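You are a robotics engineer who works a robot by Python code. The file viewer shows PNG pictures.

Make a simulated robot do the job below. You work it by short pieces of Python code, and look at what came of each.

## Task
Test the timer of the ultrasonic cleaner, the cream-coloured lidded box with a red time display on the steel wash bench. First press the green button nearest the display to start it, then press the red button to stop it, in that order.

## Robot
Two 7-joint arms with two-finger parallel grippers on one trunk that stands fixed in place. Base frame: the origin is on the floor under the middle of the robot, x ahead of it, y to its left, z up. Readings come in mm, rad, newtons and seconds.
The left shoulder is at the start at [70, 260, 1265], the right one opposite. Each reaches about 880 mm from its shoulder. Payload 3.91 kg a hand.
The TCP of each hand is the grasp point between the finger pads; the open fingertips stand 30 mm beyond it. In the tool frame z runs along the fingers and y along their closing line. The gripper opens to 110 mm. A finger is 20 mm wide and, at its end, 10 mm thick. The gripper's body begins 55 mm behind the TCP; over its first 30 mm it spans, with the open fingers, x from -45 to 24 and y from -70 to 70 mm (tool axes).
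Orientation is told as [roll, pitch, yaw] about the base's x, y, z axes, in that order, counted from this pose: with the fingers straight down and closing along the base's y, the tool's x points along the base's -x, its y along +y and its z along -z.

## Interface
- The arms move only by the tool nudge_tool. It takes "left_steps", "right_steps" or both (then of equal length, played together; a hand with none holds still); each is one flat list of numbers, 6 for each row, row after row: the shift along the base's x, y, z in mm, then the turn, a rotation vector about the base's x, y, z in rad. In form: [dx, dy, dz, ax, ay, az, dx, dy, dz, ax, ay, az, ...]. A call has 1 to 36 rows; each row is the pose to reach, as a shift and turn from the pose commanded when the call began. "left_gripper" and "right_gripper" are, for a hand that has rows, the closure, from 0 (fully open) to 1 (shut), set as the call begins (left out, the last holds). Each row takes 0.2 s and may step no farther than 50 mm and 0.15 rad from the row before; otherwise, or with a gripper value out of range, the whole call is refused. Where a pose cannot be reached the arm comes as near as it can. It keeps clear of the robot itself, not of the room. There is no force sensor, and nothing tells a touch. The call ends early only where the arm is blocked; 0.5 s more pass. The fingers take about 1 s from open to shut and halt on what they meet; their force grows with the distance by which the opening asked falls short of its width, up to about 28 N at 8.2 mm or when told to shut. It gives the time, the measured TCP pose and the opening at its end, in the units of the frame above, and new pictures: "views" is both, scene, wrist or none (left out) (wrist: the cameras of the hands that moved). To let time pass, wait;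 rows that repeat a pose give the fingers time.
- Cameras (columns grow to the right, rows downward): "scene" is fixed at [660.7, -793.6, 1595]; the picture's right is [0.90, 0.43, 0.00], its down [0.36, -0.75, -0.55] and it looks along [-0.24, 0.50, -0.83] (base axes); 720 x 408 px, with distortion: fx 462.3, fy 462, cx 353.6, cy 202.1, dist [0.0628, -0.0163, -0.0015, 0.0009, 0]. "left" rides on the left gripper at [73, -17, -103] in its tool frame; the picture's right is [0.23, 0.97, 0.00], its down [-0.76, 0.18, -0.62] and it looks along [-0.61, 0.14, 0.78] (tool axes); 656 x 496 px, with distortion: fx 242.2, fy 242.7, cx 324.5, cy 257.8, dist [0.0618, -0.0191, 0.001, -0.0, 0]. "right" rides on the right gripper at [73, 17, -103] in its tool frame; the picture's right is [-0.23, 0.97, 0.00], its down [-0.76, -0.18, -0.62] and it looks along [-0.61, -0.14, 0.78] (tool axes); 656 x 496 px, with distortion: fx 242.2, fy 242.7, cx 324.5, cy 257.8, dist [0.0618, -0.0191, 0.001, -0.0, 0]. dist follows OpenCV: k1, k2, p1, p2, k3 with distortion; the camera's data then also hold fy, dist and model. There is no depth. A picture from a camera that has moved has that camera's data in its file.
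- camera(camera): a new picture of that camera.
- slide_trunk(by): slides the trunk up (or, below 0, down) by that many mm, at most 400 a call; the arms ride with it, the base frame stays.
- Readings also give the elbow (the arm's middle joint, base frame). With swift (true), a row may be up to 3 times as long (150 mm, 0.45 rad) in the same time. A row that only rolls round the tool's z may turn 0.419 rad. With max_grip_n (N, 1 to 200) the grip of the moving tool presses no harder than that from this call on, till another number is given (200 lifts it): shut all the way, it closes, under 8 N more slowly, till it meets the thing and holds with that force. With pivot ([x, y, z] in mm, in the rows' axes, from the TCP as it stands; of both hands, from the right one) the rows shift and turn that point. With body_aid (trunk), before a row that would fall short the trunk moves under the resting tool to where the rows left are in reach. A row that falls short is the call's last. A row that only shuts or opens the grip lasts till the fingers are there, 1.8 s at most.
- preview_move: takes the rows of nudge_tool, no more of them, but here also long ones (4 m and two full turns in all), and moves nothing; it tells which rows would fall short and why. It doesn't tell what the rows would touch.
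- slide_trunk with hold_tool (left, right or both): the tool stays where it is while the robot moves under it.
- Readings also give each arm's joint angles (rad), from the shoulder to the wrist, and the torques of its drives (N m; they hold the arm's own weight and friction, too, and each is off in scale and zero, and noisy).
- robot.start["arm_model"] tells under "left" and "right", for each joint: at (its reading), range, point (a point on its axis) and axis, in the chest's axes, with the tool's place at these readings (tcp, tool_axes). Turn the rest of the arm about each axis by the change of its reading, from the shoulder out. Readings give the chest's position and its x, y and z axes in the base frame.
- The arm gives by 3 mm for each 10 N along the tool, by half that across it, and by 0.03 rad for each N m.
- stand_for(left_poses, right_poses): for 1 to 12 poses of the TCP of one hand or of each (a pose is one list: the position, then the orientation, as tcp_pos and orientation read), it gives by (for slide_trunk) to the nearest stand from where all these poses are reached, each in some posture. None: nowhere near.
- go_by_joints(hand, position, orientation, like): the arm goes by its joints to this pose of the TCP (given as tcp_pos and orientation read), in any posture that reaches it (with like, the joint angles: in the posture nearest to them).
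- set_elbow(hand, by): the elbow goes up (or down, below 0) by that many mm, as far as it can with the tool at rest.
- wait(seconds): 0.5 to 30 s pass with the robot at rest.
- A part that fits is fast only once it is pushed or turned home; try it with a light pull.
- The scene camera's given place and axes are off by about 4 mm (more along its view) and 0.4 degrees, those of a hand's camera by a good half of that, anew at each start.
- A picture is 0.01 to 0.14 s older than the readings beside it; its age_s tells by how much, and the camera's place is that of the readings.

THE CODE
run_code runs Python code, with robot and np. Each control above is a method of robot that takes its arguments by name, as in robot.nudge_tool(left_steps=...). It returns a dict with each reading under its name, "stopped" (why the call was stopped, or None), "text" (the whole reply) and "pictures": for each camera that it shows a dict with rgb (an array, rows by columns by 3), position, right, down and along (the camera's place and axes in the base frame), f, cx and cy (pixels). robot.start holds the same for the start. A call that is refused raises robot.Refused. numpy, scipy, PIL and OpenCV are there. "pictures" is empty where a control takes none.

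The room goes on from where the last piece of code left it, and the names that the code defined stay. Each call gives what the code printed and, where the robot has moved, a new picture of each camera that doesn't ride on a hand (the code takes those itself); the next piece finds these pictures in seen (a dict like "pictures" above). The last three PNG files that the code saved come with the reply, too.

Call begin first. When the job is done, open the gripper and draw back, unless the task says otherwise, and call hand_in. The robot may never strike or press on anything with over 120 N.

Request:
begin()

```text
The code runs in /workdir/runs/start0.
time_s: 0.0
left_tcp_pos: [520.1, -92.8, 1056.9]
left_orientation: [-0.001, -0.002, 0.001]
left_gripper_width: 110.2
left_joint angles: [2.087, -0.368, -2.283, 1.307, -0.771, 0.679, -2.929]
left_joint torques: [31.61, 8.4, 6.66, -5.4, 0.12, 0.1, -0.1]
left_elbow: [378.2, 103.4, 1417.2]
right_tcp_pos: [353.5, -476.3, 1033.3]
right_orientation: [0.001, -0.001, 0.002]
right_gripper_width: 110.1
right_joint angles: [-0.466, 2.094, 0.12, 2.238, -0.977, 0.134, 2.435]
right_joint torques: [10.58, 14.71, 5.52, -1.19, -0.06, 0.02, 0.06]
right_elbow: [183.6, -587.7, 1424.2]
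trunk travel left (down, up): [-775.0, 165.0]
chest position: [-0.2, 0.6, 1265.3]
chest axes: [[1.0, 0.0004, -0.0002], [-0.0004, 1.0, 0.0003], [0.0002, -0.0003, 1.0]]
at 0 s; pictures: scene
```

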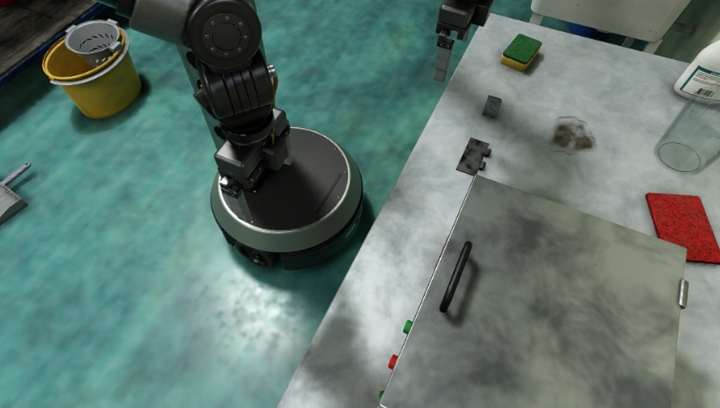

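```python
from PIL import Image
import json
print({k:(v if k not in('pictures','text') else '..') for k,v in robot.start.items()})
for c in ['left','right','scene']:
    r=robot.camera(camera=c)
    p=r['pictures'][c]
    print(c,{k:v for k,v in p.items() if k!='rgb'})
    im=Image.fromarray(p['rgb'])
    im=im.resize((im.width*2,im.height*2),Image.LANCZOS)
    im.save(f'{c}.png')
```

```text
{'stopped': None, 'text': '..', 'time_s': 0.0, 'left_tcp_pos': [520.1, -92.8, 1056.9], 'left_orientation': [-0.001, -0.002, 0.001], 'left_gripper_width': 110.2, 'left_joint angles': [2.087, -0.368, -2.283, 1.307, -0.771, 0.679, -2.929], 'left_joint torques': [31.61, 8.4, 6.66, -5.4, 0.12, 0.1, -0.1], 'left_elbow': [378.2, 103.4, 1417.2], 'right_tcp_pos': [353.5, -476.3, 1033.3], 'right_orientation': [0.001, -0.001, 0.002], 'right_gripper_width': 110.1, 'right_joint angles': [-0.466, 2.094, 0.12, 2.238, -0.977, 0.134, 2.435], 'right_joint torques': [10.58, 14.71, 5.52, -1.19, -0.06, 0.02, 0.06], 'right_elbow': [183.6, -587.7, 1424.2], 'trunk travel left (down, up)': [-775.0, 165.0], 'chest position': [-0.2, 0.6, 1265.3], 'chest axes': [[1.0, 0.0004, -0.0002], [-0.0004, 1.0, 0.0003], [0.0002, -0.0003, 1.0]], 'pictures': '..', 'arm_model': {'left': {'at': [2.08759, -0.36809, -2.28289, 1.30743, -0.77056, 0.67911, -2.92954], 'range': [[-1.15192, 2.96706], [-0.40143, 2.56563], [-2.56563, 2.56563], [0.03491, 2.51327], [-1.46608, 1.46608], [-2.00713, 2.00713], [-3.00197, 3.00197]], 'point': [[69.8, 188.2, 0.0], [69.8, 260.5, 0.0], [161.9, 219.7, 52.4], [379.4, 102.5, 152.7], [471.3, -82.6, 42.7], [518.9, -92.9, -17.6], [518.9, -92.9, -72.6]], 'axis': [[0.0, -1.0, 0.0003], [-0.4942, 0.0003, 0.8694], [-0.8111, 0.3597, -0.4611], [0.5785, 0.6094, -0.5421], [-0.7607, 0.1633, -0.6282], [0.2101,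 0.9777, -0.0002], [0.0, 0.0002, 1.0]], 'slides': [False, False, False, False, False, False, False], 'tcp': [518.9, -92.9, -207.6], 'tool_axes': [[-1.0, -0.0004, 0.0], [-0.0004, 1.0, -0.0002], [0.0, -0.0002, -1.0]]}, 'right': {'at': [-0.46635, 2.09492, 0.12113, 2.23734, -0.97686, 0.13387, 2.43473], 'range': [[-1.15192, 2.96706], [-0.40143, 2.56563], [-2.56563, 2.56563], [0.03491, 2.51327], [-1.46608, 1.46608], [-2.00713, 2.00713], [-3.00197, 3.00197]], 'point': [[69.8, -187.4, 0.1], [69.8, -259.8, 0.2], [95.3, -358.0, 50.9], [183.9, -585.5, 158.5], [345.3, -470.2, 34.1], [353.2, -476.9, -42.8], [353.3, -476.8, -97.8]], 'axis': [[0.0, -1.0, 0.0003], [-0.8933, 0.0001, 0.4495], [0.2249, -0.8657, 0.4472], [0.2784, 0.497, 0.8219], [0.7541, -0.6431, 0.1334], [0.6488, 0.761, 0.0009], [0.0005, 0.0008, -1.0]], 'slides': [False, False, False, False, False, False, False], 'tcp': [353.3, -476.7, -232.8], 'tool_axes': [[-1.0, -0.0009, -0.0005], [-0.0009, 1.0, 0.0008], [0.0005, 0.0008, -1.0]]}}}
left {'position': array([ 446.6, -110. , 1158.7]), 'right': array([-0.229 ,  0.9735,  0.0012]), 'down': array([0.7617, 0.1784, 0.6228]), 'along': array([ 0.6061,  0.1436, -0.7823]), 'f': 242.2, 'cx': 324.5, 'cy': 257.8, 'fy': 242.7, 'dist': array([ 0.0618, -0.0191,  0.001 , -0.    ,  0.    ]), 'model': 'radial', 'age_s': 0.047}
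right {'position': array([ 281.8, -459.8, 1133.7]), 'right': array([0.2261, 0.9741, 0.0018]), 'down': array([ 0.7622, -0.178 ,  0.6224]), 'along': array([ 0.6066, -0.1394, -0.7827]), 'f': 242.2, 'cx': 324.5, 'cy': 257.8, 'fy': 242.7, 'dist': array([ 0.0618, -0.0191,  0.001 , -0.    ,  0.    ]), 'model': 'radial', 'age_s': 0.045}
scene {'position': array([ 660.7, -793.6, 1595. ]), 'right': array([0.9038, 0.428 , 0.    ]), 'down': array([ 0.3573, -0.7544, -0.5507]), 'along': array([-0.2357,  0.4977, -0.8347]), 'f': 462.3, 'cx': 353.6, 'cy': 202.1, 'fy': 462.0, 'dist': array([ 0.0628, -0.0163, -0.0015,  0.0009,  0.    ]), 'model': 'radial', 'age_s': 0.05}
at 0 s; pictures: left.png, right.png, scene.png
```

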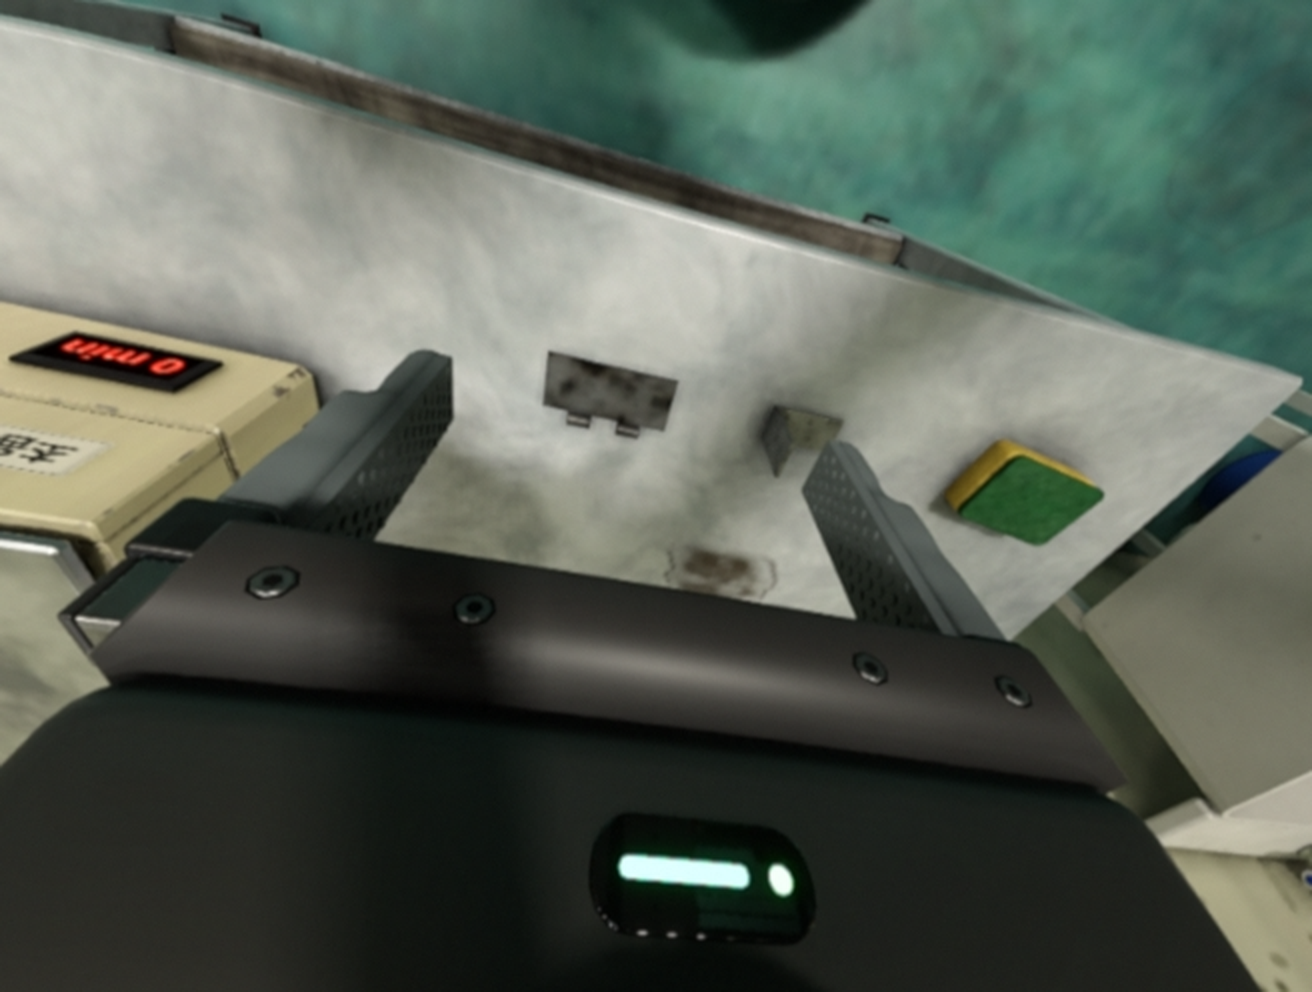

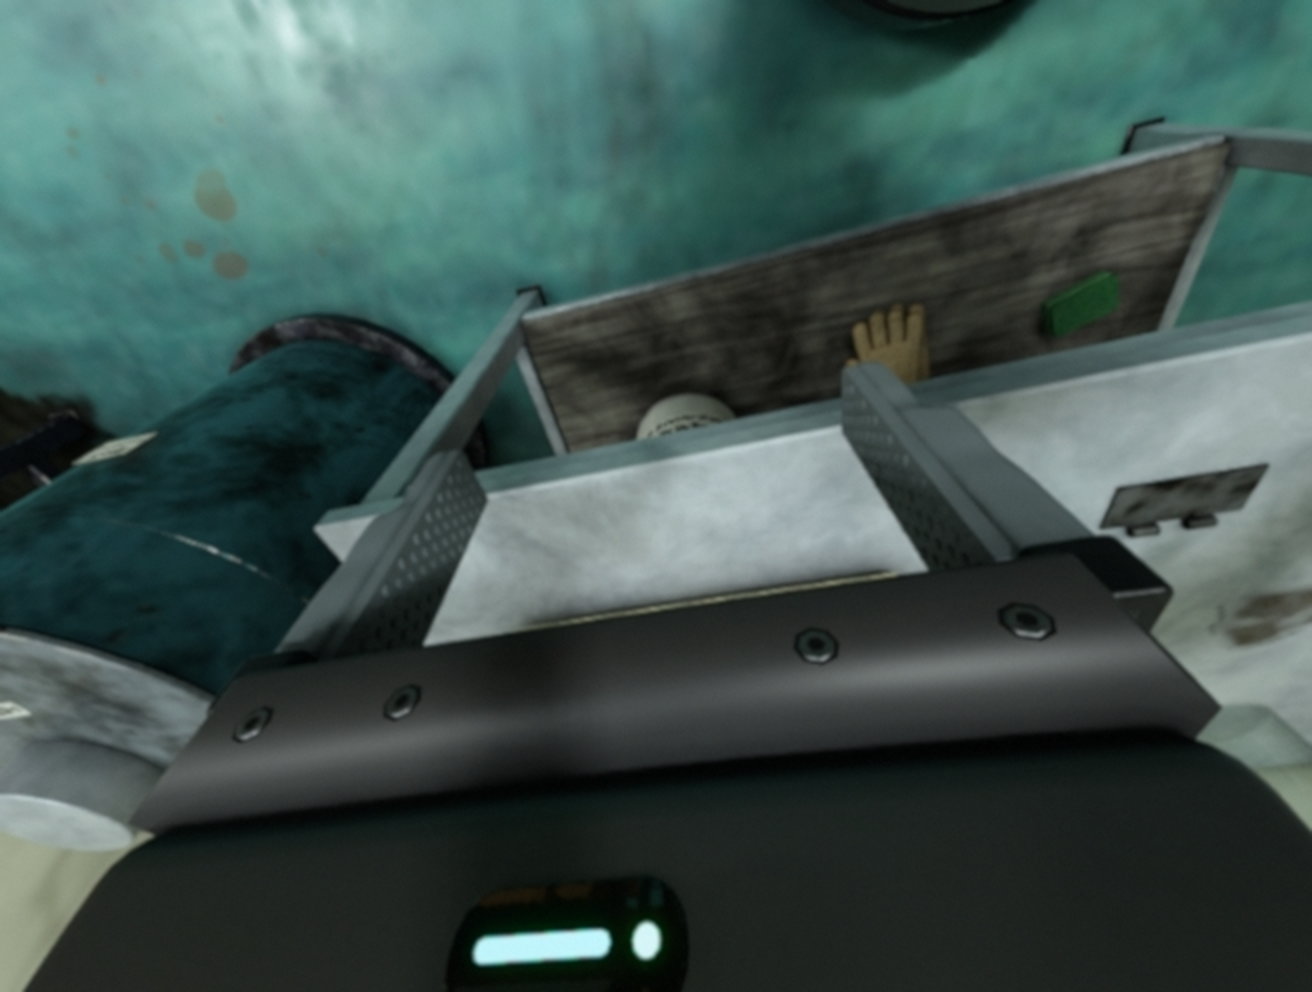

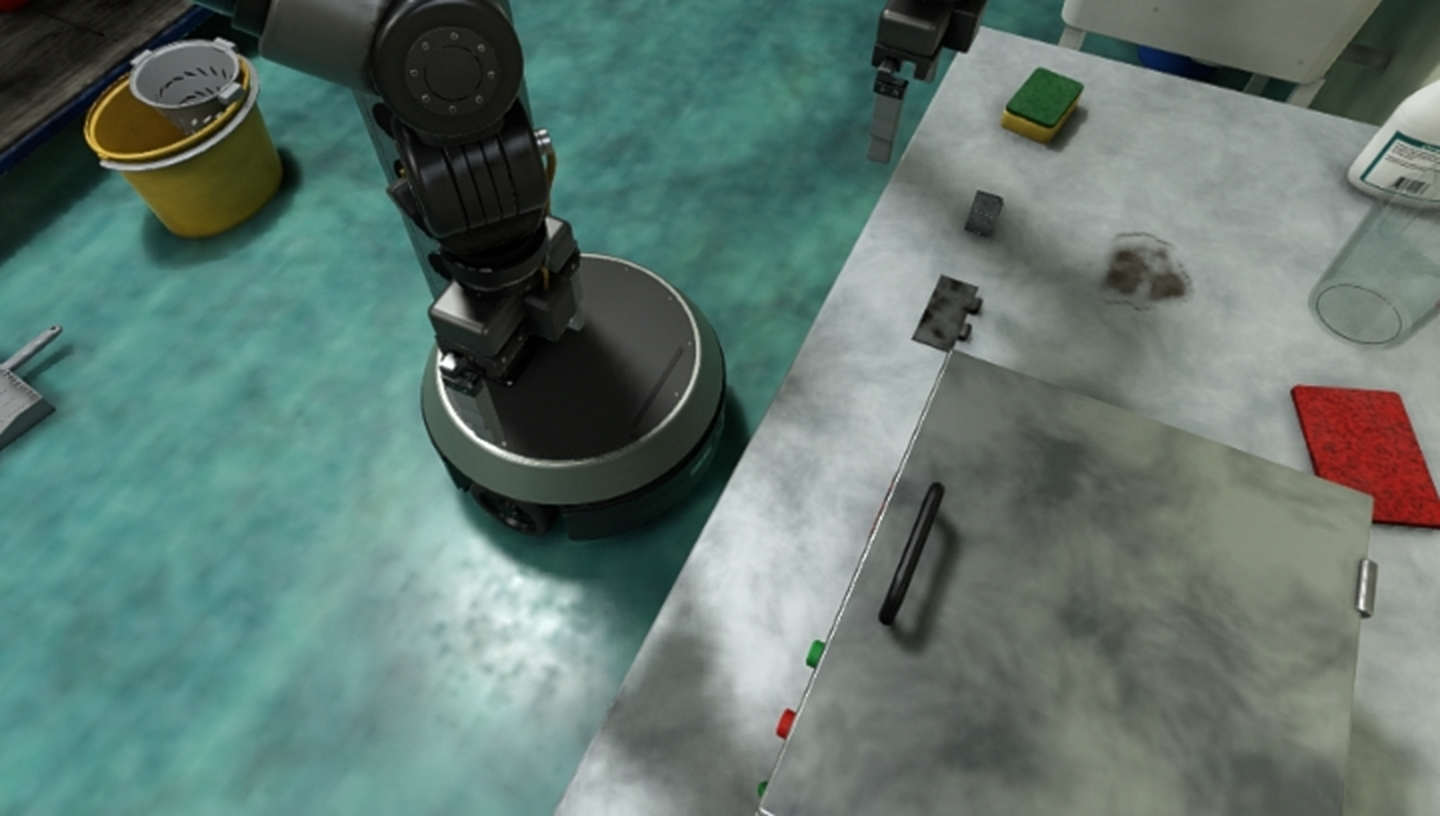

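```python
import cv2
from scipy.spatial.transform import Rotation as Rot
P0={c:robot.camera(camera=c)['pictures'][c] for c in ['left','right','scene']}
def KD(p):
    return np.array([[p['f'],0,p['cx']],[0,p['fy'],p['cy']],[0,0,1.]]),np.array(p['dist'],float)
def ray(p,u,v):
    K,D=KD(p)
    x,y=cv2.undistortPointsIter(np.array([[[u,v]]],float),K,D,None,None,(3,100,1e-9))[0,0]
    d=x*np.array(p['right'])+y*np.array(p['down'])+np.array(p['along'])
    return np.array(p['position'],float),d/np.linalg.norm(d)
def proj(p,X):
    K,D=KD(p)
    R=np.array([p['right'],p['down'],p['along']])
    Xc=(np.atleast_2d(X)-p['position'])@R.T
    return cv2.projectPoints(Xc,np.zeros(3),np.zeros(3),K,D)[0][:,0]
def tri(obs):
    A=np.zeros((3,3));b=np.zeros(3);rs=[]
    for p,u,v in obs:
        o,d=ray(p,u,v);M=np.eye(3)-np.outer(d,d);A+=M;b+=M@o;rs.append((o,M))
    X=np.linalg.solve(A,b)
    return X.round(1),[round(float(np.linalg.norm(M@(X-o))),1) for o,M in rs]
def onplane(p,u,v,ax,val):
    o,d=ray(p,u,v);return (o+d*(val-o[ax])/d[ax]).round(1)
L,R_,S=P0['left'],P0['right'],P0['scene']
h=lambda u,v:((u-0.5)/2,(v-0.5)/2)
print(tri([(L,*h(549,351)),(S,*h(912,340)),(R_,*h(1118,487))]))
print(tri([(L,*h(678,381)),(S,*h(942,275)),(R_,*h(1268,464))]))
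print('lid corner',tri([(L,*h(68,540)),(S,*h(953,350))]))
```

```text
(array([ 594. , -149.7,  801.5]), [5.2, 5.3, 4.3])
(array([594.3, -50.2, 803. ]), [6.0, 5.9, 4.5])
lid corner (array([ 642.9, -312.1, 1000.2]), [5.4, 5.4])
at 0 s; pictures: none, as the robot has not moved
```

```python
for uv in [(860,235),(700,545),(560,805),(965,30)]: print('edge',onplane(S,*h(*uv),2,801))
for uv in [(953,350),(760,808),(1372,497)]: print('lid',onplane(S,*h(*uv),2,1000))
for uv in [(815,654),(786,722),(762,790)]:
    print('btn',[onplane(S,*h(*uv),2,z) for z in (840,880,920)])
for uv in [(10,358),(77,333),(222,365),(177,392)]: print('disp',onplane(L,*h(*uv),0,645))
print('box bottom',onplane(L,*h(305,368),2,801))
R0=np.diag([-1.,1,-1])
def Rof(o): return Rot.from_euler('xyz',o).as_matrix()@R0
print(robot.preview_move(right_steps=[60,-30,-30,0,-1.05,0])['text'])
```

```text
edge [495.4 -30.3 801. ]
edge [ 497.3 -465.3  801. ]
edge [ 493.5 -714.7  801. ]
edge [491.9 388.9 801. ]
lid [ 647.2 -307.9 1000. ]
lid [ 643.6 -685.2 1000. ]
lid [ 948.9 -309.6 1000. ]
btn [array([ 633.5, -529. ,  840. ]), array([ 635., -543.,  880.]), array([ 636.4, -557. ,  920. ])]
btn [array([ 632.8, -589.7,  840. ]), array([ 634.3, -600.5,  880. ]), array([ 635.7, -611.3,  920. ])]
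btn [array([ 635.4, -643.9,  840. ]), array([ 636.8, -651.8,  880. ]), array([ 638.1, -659.7,  920. ])]
disp [ 645.  -453.5  863.1]
disp [ 645.  -452.9  819.1]
disp [ 645.  -366.3  821.8]
disp [ 645.  -364.8  865. ]
box bottom [ 645.4 -325.3  801. ]
every row is in reach
at 0 s; pictures: scene
```

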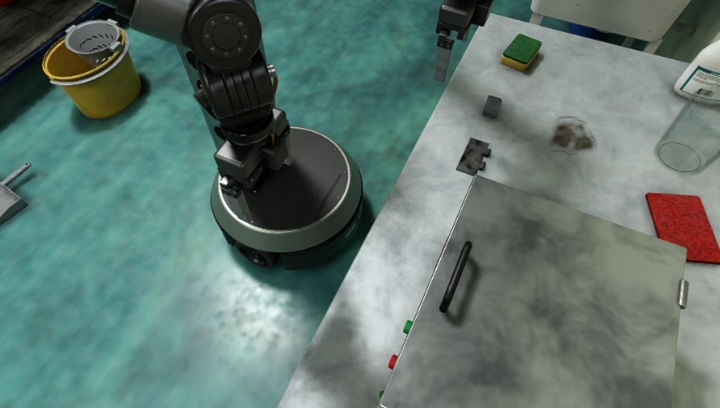

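```python
last={'left':robot.start,'right':robot.start}
cmd={'right':[np.array(robot.start['right_tcp_pos'],float),Rof(robot.start['right_orientation'])],
     'left':[np.array(robot.start['left_tcp_pos'],float),Rof(robot.start['left_orientation'])]}
def rows_to(hand,pos,R,step=30,astep=0.1):
    p0,Ra=cmd[hand]
    d=np.array(pos,float)-p0; rv=Rot.from_matrix(R@Ra.T).as_rotvec()
    n=int(max(1,np.ceil(np.linalg.norm(d)/step),np.ceil(np.linalg.norm(rv)/astep)))
    return [float(x) for i in range(1,n+1) for x in np.r_[d*i/n,rv*i/n]]
def show(r,hand='right'):
    print('t',r['time_s'],'stopped',r['stopped'],r[hand+'_tcp_pos'],r[hand+'_orientation'],r[hand+'_gripper_width'],'\n q',r[hand+'_joint angles'],'tau',r[hand+'_joint torques'],'elbow',r[hand+'_elbow'])
def go(hand,pos,R=None,step=30,astep=0.1,grip=None,views='wrist',**kw):
    if R is None: R=cmd[hand][1]
    a={hand+'_steps':rows_to(hand,pos,R,step,astep),'views':views}
    if grip is not None: a[hand+'_gripper']=grip
    r=robot.nudge_tool(**a,**kw)
    cmd[hand]=[np.array(pos,float),R]
    show(r,hand)
    return r
def save(p,name,s=2,box=None):
    im=Image.fromarray(p['rgb'])
    if box: im=im.crop(box)
    im.resize((im.width*s,im.height*s),Image.BICUBIC).save(name)
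Rp=lambda deg:Rof([0,-np.radians(deg),0])
print(robot.preview_move(right_steps=rows_to('right',[440,-520,940],Rp(50)))['text'])
r=go('right',[440,-520,940],Rp(50))
V1=r['pictures']['right'];save(V1,'v1.png')
```

```text
every row is in reach
t 2.5 stopped None [440.5, -521.5, 937.9] [-0.004, -0.872, 0.0] 110.1 
 q [-0.059, 1.628, -0.747, 2.103, 0.124, -0.497, 1.553] tau [6.33, 20.28, 6.37, 2.11, 1.66, -0.04, 0.07] elbow [93.2, -640.1, 1263.9]
at 2 s; pictures: scene, v1.png
```

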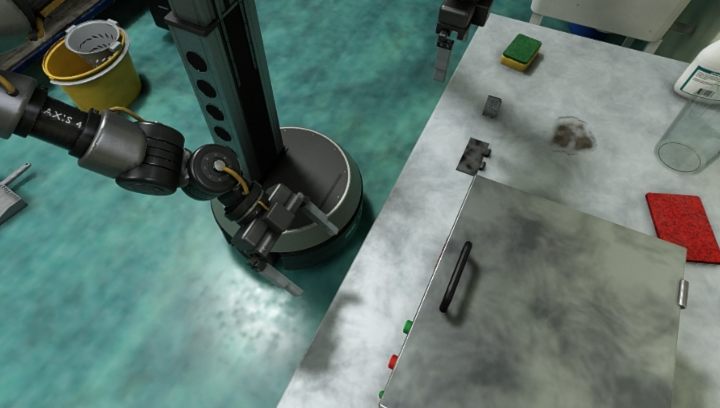

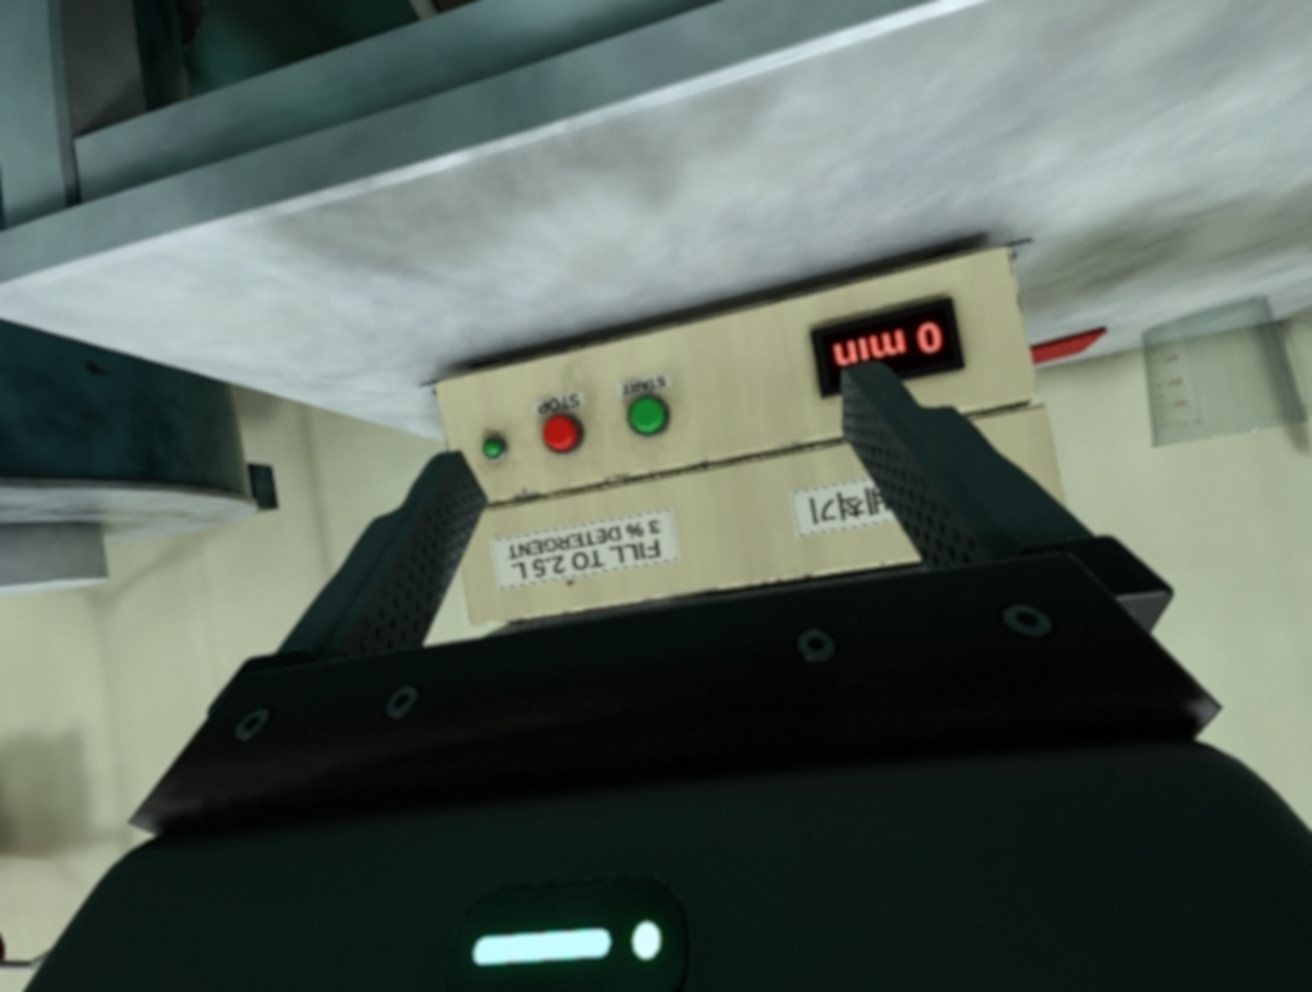

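```python
print('green',tri([(V1,*h(647,415)),(S,*h(809,652))]))
print('red',tri([(V1,*h(560,433)),(S,*h(780,720))]))
r=go('right',[520,-540,900],Rp(50),grip=1.0)
r=robot.wait(seconds=1);show(r)
V2=robot.camera(camera='right')['pictures']['right'];save(V2,'v2.png')
```

```text
green (array([ 629.8, -539.4,  870.2]), [0.7, 0.7])
red (array([ 629.1, -598.8,  870.6]), [0.3, 0.3])
t 4.0 stopped None [520.1, -540.4, 899.7] [0.005, -0.873, -0.004] 0.1 
 q [0.148, 1.33, -0.62, 1.794, -0.227, -0.396, 1.463] tau [9.79, 19.39, 8.01, 2.64, 1.63, -0.02, 0.06] elbow [112.5, -621.9, 1161.6]
t 5.0 stopped None [520.4, -540.4, 899.4] [0.005, -0.873, -0.004] 0.1 
 q [0.148, 1.33, -0.62, 1.796, -0.227, -0.396, 1.463] tau [8.77, 20.36, 7.95, 2.32, 1.59, 0.03, 0.1] elbow [112.5, -621.9, 1161.6]
at 5 s; pictures: scene, v2.png
```

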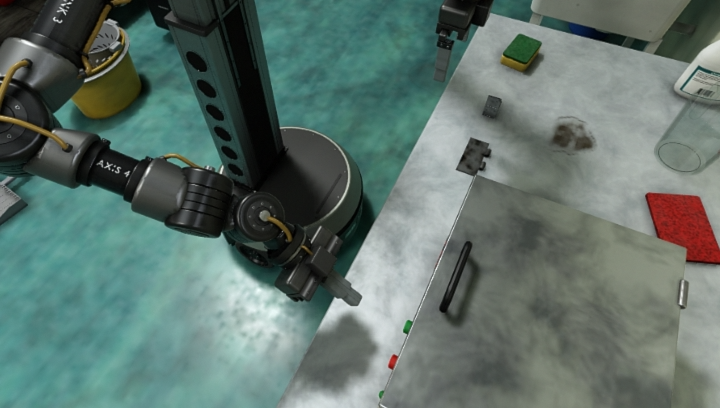

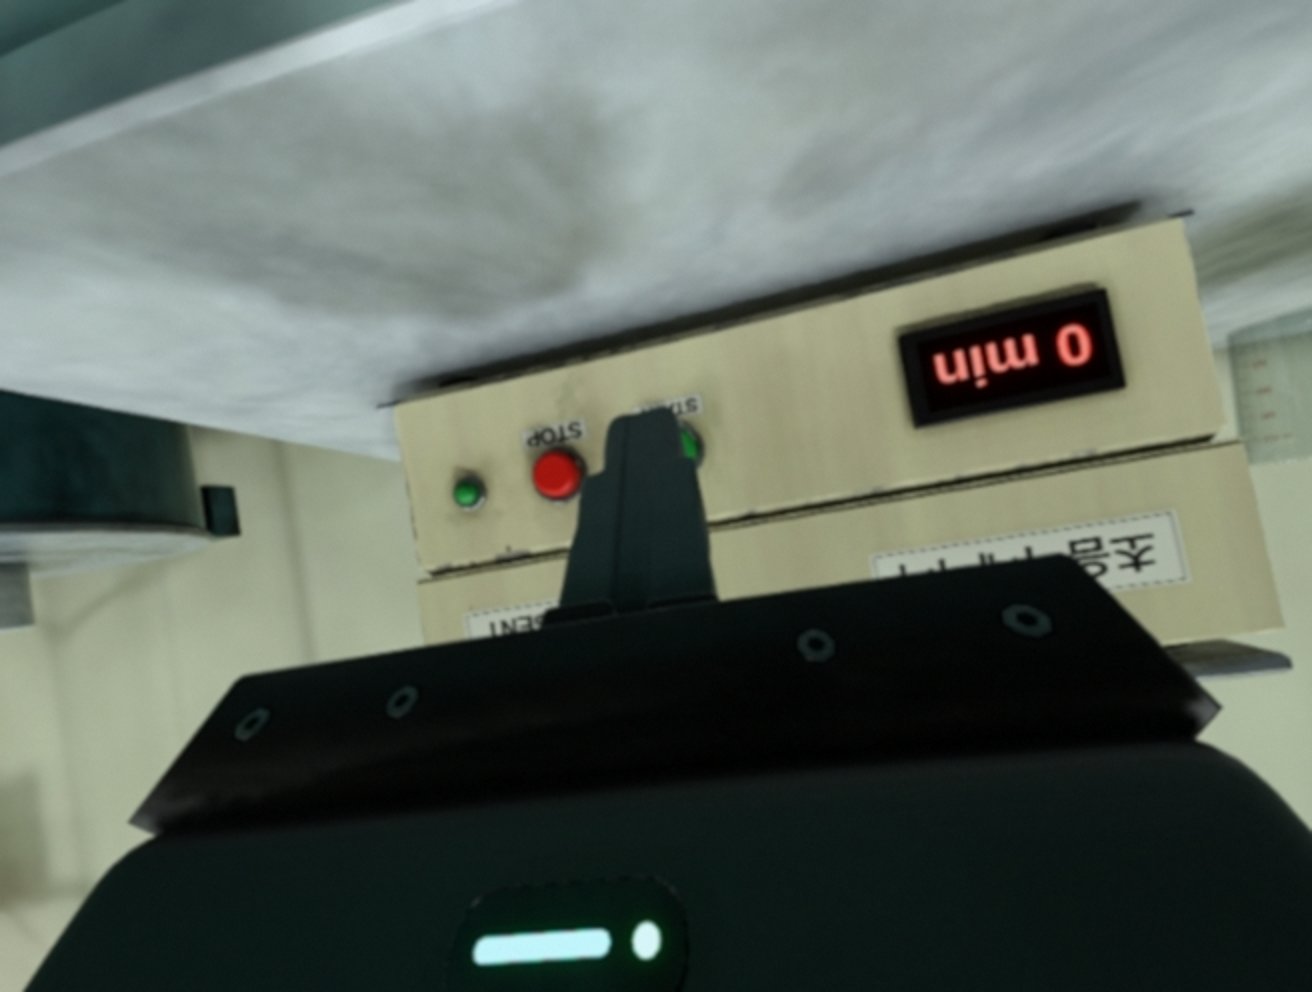

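```python
Vs=[]
for i,pos in enumerate([[545,-480,900],[545,-570,940],[545,-650,900]]):
    r=go('right',pos,Rp(60),views='none')
    robot.wait(seconds=0.5)
    p=robot.camera(camera='right')['pictures']['right'];Vs.append(p)
    print(proj(p,np.array([[630,-539.4,870.2],[629,-598.8,870.6]])))
    save(p,f'w{i}.png')
```

```text
t 6.0 stopped None [545.2, -481.8, 898.2] [-0.004, -1.044, 0.002] 0.1 
 q [0.133, 1.169, -0.63, 1.845, 0.01, -0.518, 1.243] tau [9.09, 17.38, 7.81, 3.37, 1.74, 0.3, 0.04] elbow [119.0, -601.2, 1106.2]
[[265.65644312 217.04757953]
 [203.19194861 230.29495125]]
t 7.8 stopped None [544.6, -571.5, 938.6] [-0.002, -1.042, 0.001] 0.1 
 q [0.096, 1.353, -0.562, 1.731, -0.051, -0.286, 1.4] tau [9.53, 20.34, 8.18, 2.37, 1.87, 0.04, 0.03] elbow [104.8, -628.1, 1169.2]
[[357.54856558 147.33499796]
 [287.66063871 164.65897028]]
t 9.4 stopped None [545.4, -651.0, 898.2] [-0.002, -1.044, 0.001] 0.1 
 q [0.122, 1.279, -0.569, 1.398, -0.059, -0.002, 1.325] tau [9.11, 22.75, 8.07, 1.65, 1.91, 0.11, 0.15] elbow [112.8, -619.1, 1143.2]
[[472.36984666 175.07816689]
 [393.31967123 192.97833112]]
at 10 s; pictures: scene, w0.png, w1.png, w2.png
```

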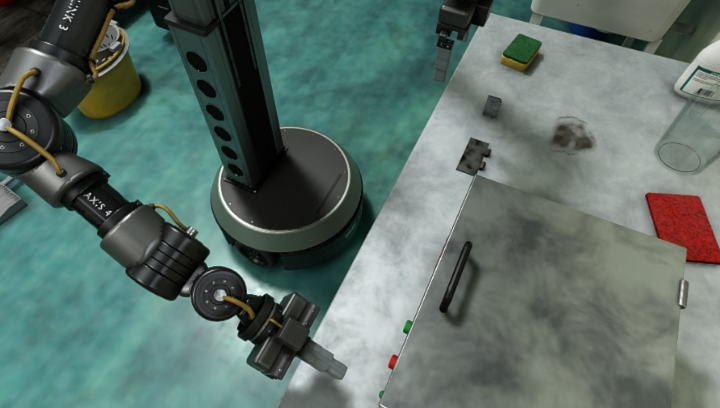

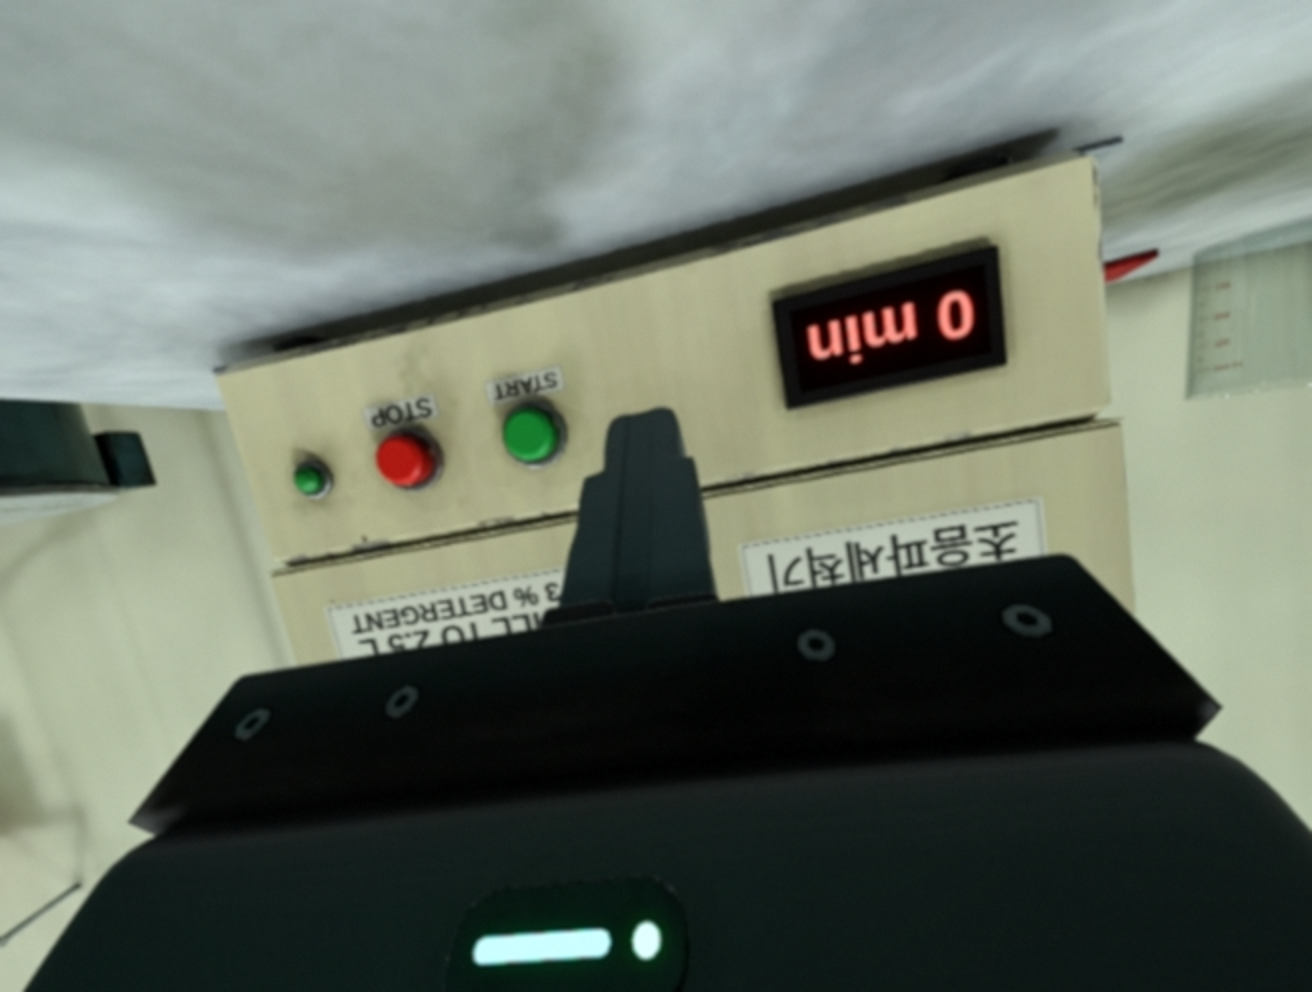

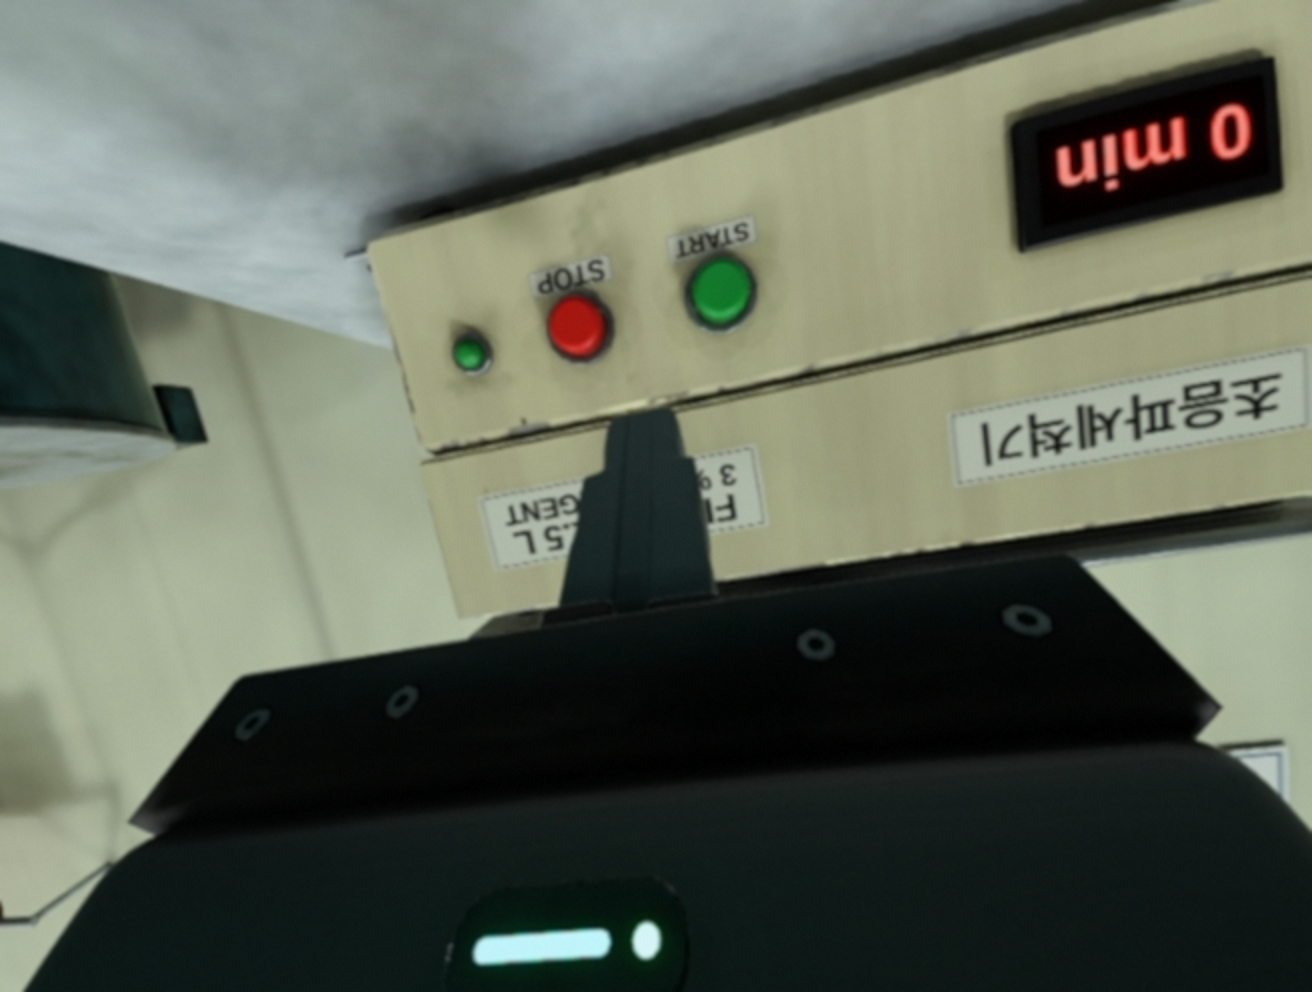

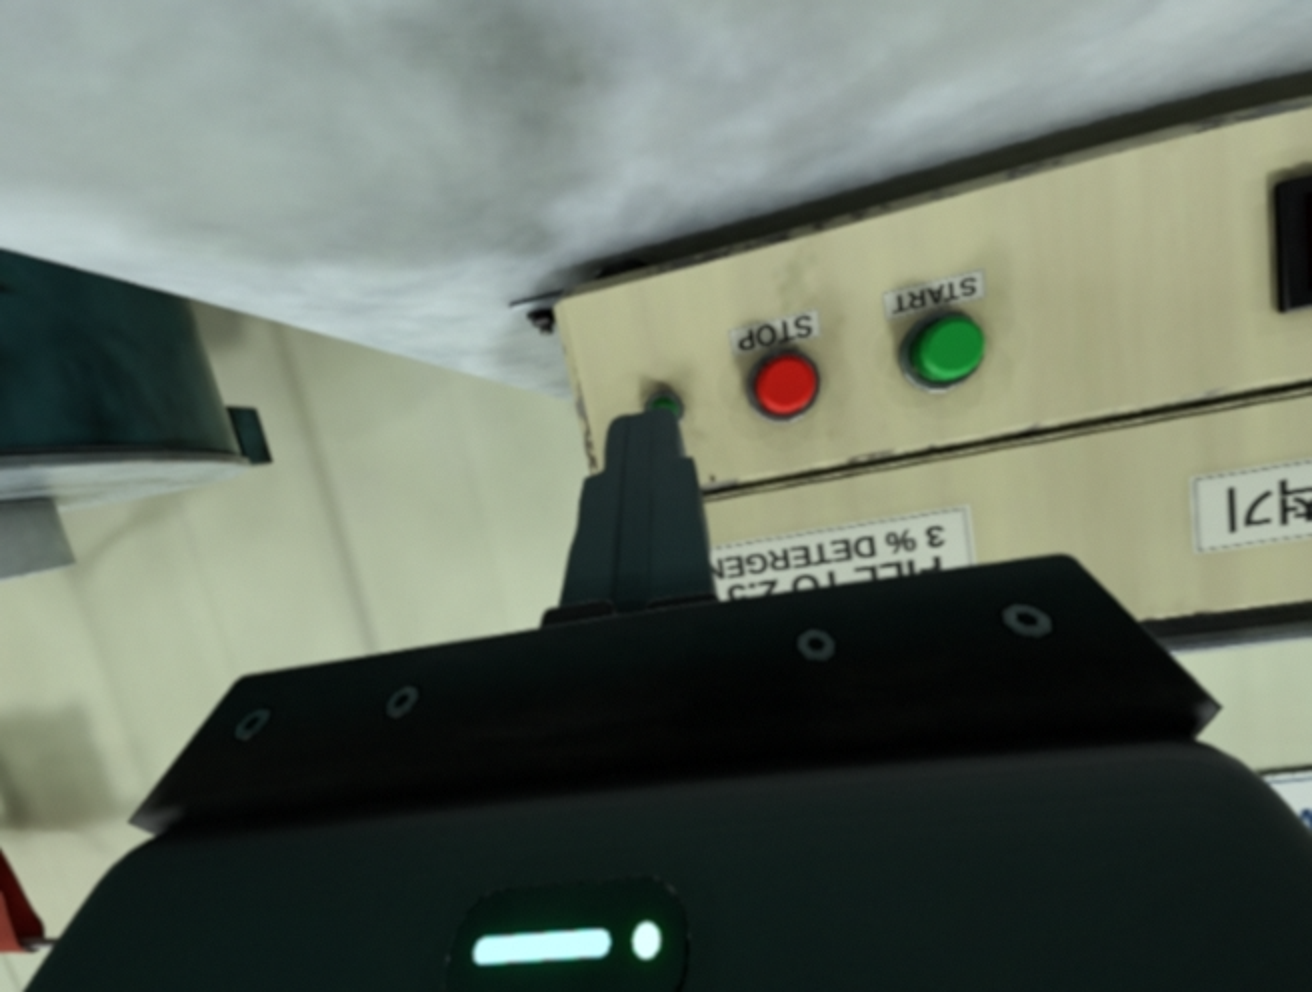

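```python
print('green',tri([(Vs[0],*h(529,435)),(Vs[1],*h(720,288)),(Vs[2],*h(951,346))]))
print('red',tri([(Vs[0],*h(402,460)),(Vs[1],*h(575,325)),(Vs[2],*h(786,384))]))
print('START label',tri([(Vs[0],*h(525,385)),(Vs[1],*h(711,240)),(Vs[2],*h(934,294))]))
print('STOP label',tri([(Vs[0],*h(401,412)),(Vs[1],*h(571,277)),(Vs[2],*h(775,333))]))
print('corner',tri([(Vs[0],*h(217,377)),(Vs[1],*h(367,246)),(Vs[2],*h(554,303))]))
r=go('right',[575,-539,879],Rp(60),views='none')
r=robot.wait(seconds=0.5);show(r)
p=robot.camera(camera='right')['pictures']['right'];save(p,'a.png')
Rm=Rof(r['right_orientation']);T=np.array(r['right_tcp_pos'])
print(proj(p,np.array([T+Rm@np.array(v) for v in [[10,-10,30],[10,10,30],[-10,0,30],[0,0,30]]]))*2+.5)
save(robot.camera(camera='scene')['pictures']['scene'],'s.png',5,(300,280,480,408))
```

```text
green (array([ 625.4, -538.6,  869.7]), [0.9, 1.1, 0.8])
red (array([ 626.6, -599. ,  869.6]), [0.4, 0.8, 0.5])
START label (array([ 634.9, -538.5,  848.1]), [0.5, 1.1, 0.6])
STOP label (array([ 635.4, -598.7,  848. ]), [0.6, 1.2, 0.7])
corner (array([ 642.9, -689.1,  812.9]), [0.5, 1.4, 0.9])
t 11.2 stopped None [574.9, -540.5, 877.1] [-0.004, -1.042, 0.002] 0.1 
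 q [0.206, 1.133, -0.627, 1.588, -0.059, -0.307, 1.236] tau [10.29, 19.08, 7.92, 2.76, 1.65, 0.31, 0.15] elbow [129.7, -596.6, 1096.3]
t 11.7 stopped None [575.2, -540.2, 876.7] [-0.004, -1.044, 0.002] 0.1 
 q [0.204, 1.134, -0.627, 1.59, -0.058, -0.307, 1.236] tau [10.33, 18.07, 7.99, 3.12, 1.7, 0.23, 0.06] elbow [130.1, -596.2, 1099.7]
[[610.15980493 415.76350562]
 [675.13448523 401.58563866]
 [656.96859079 464.31949803]
 [649.94690716 437.69787581]]
at 12 s; pictures: scene, a.png, s.png
```

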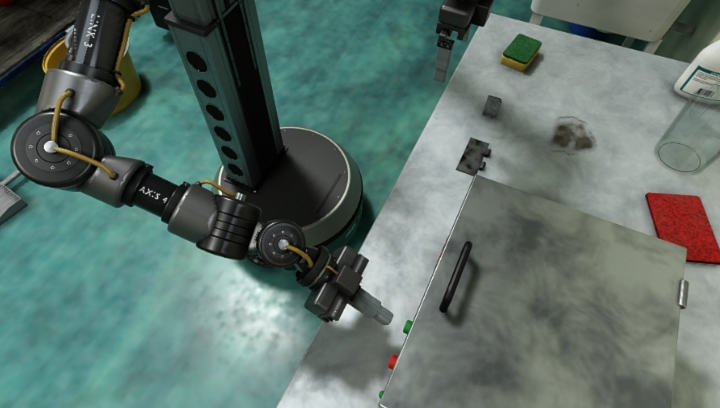

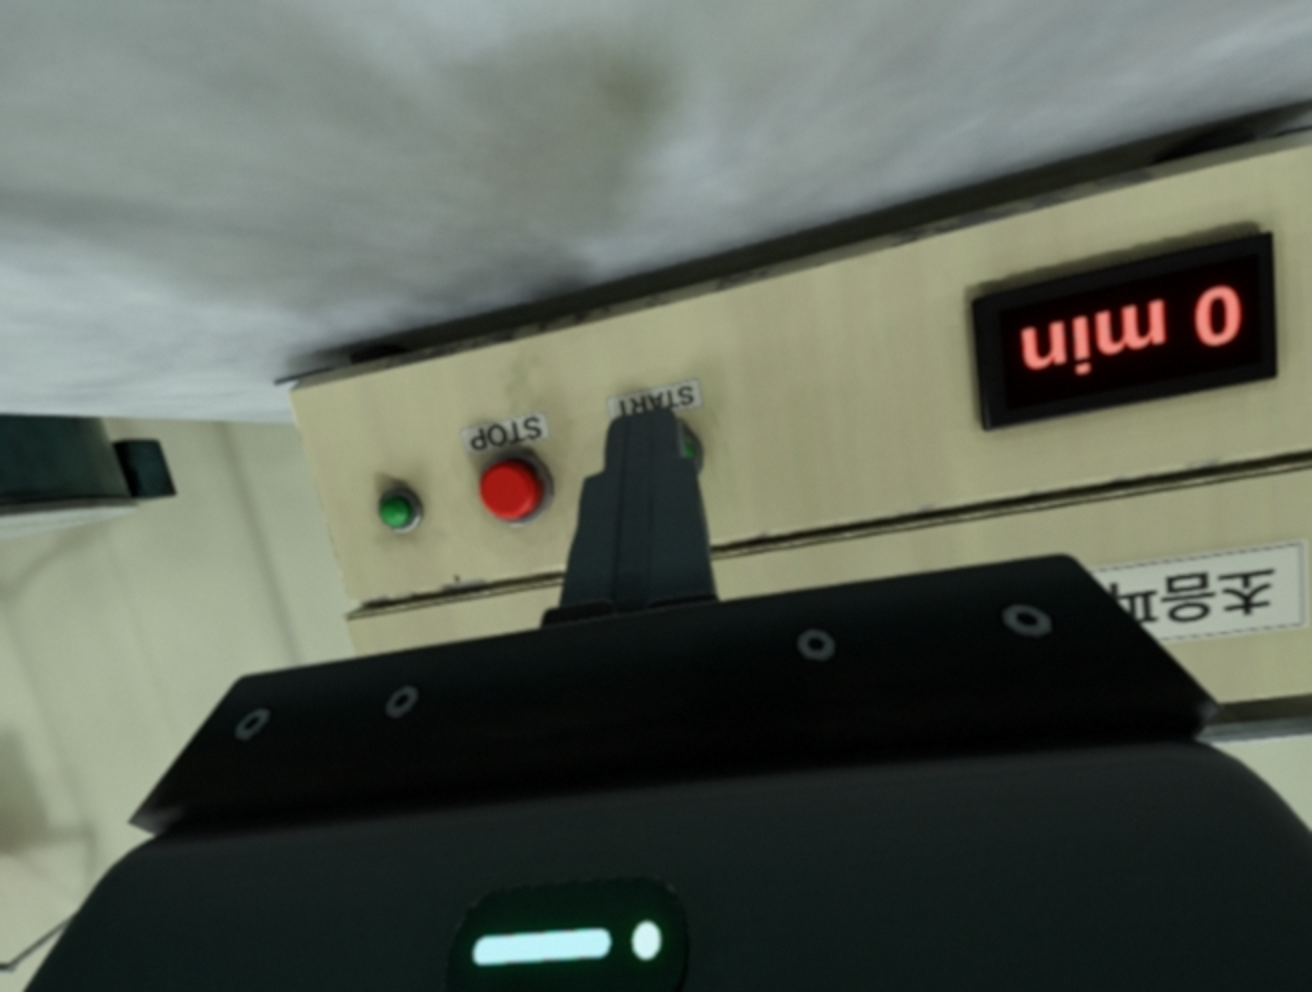

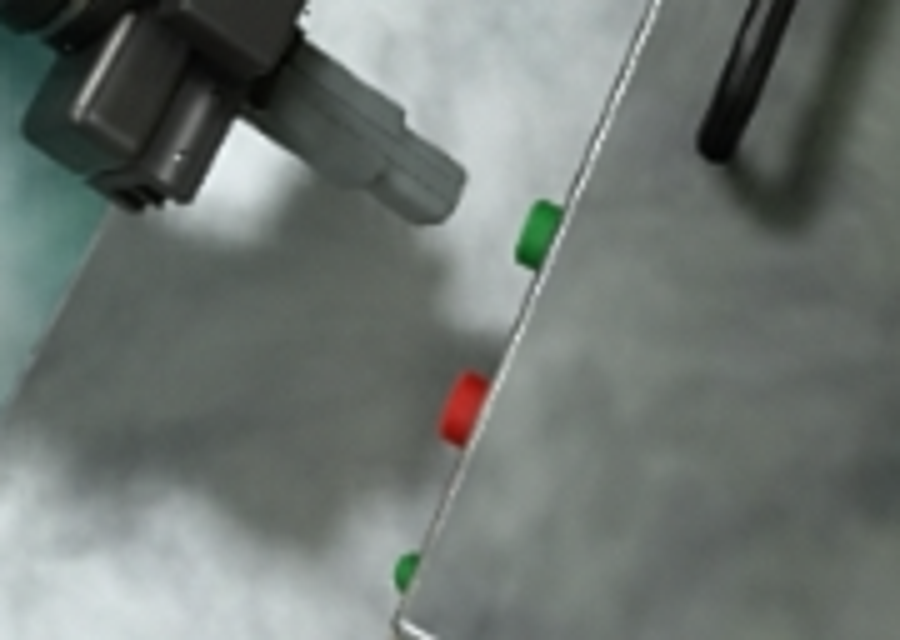

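```python
def panel(tag):
    p=robot.camera(camera='right')['pictures']['right'];s=robot.camera(camera='scene')['pictures']['scene']
    a=Image.fromarray(p['rgb']).crop((130,100,656,320)).resize((1052,440),Image.BICUBIC)
    b=Image.fromarray(s['rgb']).crop((350,298,440,408)).resize((360,440),Image.BICUBIC)
    im=Image.new('RGB',(1412,440));im.paste(a,(0,0));im.paste(b,(1052,0));return im
def stack(ims,name):
    im=Image.new('RGB',(1412,440*len(ims)))
    for i,x in enumerate(ims): im.paste(x,(0,440*i))
    im.save(name)
ims=[]
for x in [590,595,599]:
    r=go('right',[x,-538,879.5],step=5,views='none');ims.append(panel(x))
stack(ims,'g.png')
```

```text
t 13.0 stopped None [589.4, -539.2, 877.6] [-0.004, -1.042, 0.002] 0.1 
 q [0.257, 1.1, -0.628, 1.546, -0.098, -0.302, 1.22] tau [11.69, 17.67, 8.01, 2.97, 1.63, 0.3, 0.07] elbow [141.8, -589.6, 1091.9]
t 13.7 stopped None [596.1, -538.8, 878.2] [-0.002, -1.044, 0.001] 0.1 
 q [0.274, 1.087, -0.628, 1.529, -0.11, -0.298, 1.215] tau [11.98, 17.79, 7.84, 3.22, 1.67, 0.16, 0.06] elbow [145.8, -587.2, 1090.5]
t 14.3 stopped None [598.8, -539.7, 877.5] [-0.004, -1.042, 0.001] 0.1 
 q [0.286, 1.08, -0.63, 1.515, -0.119, -0.297, 1.211] tau [12.44, 17.23, 7.99, 3.75, 1.74, 0.21, 0.06] elbow [147.7, -585.1, 1085.2]
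at 14 s; pictures: scene, g.png
```

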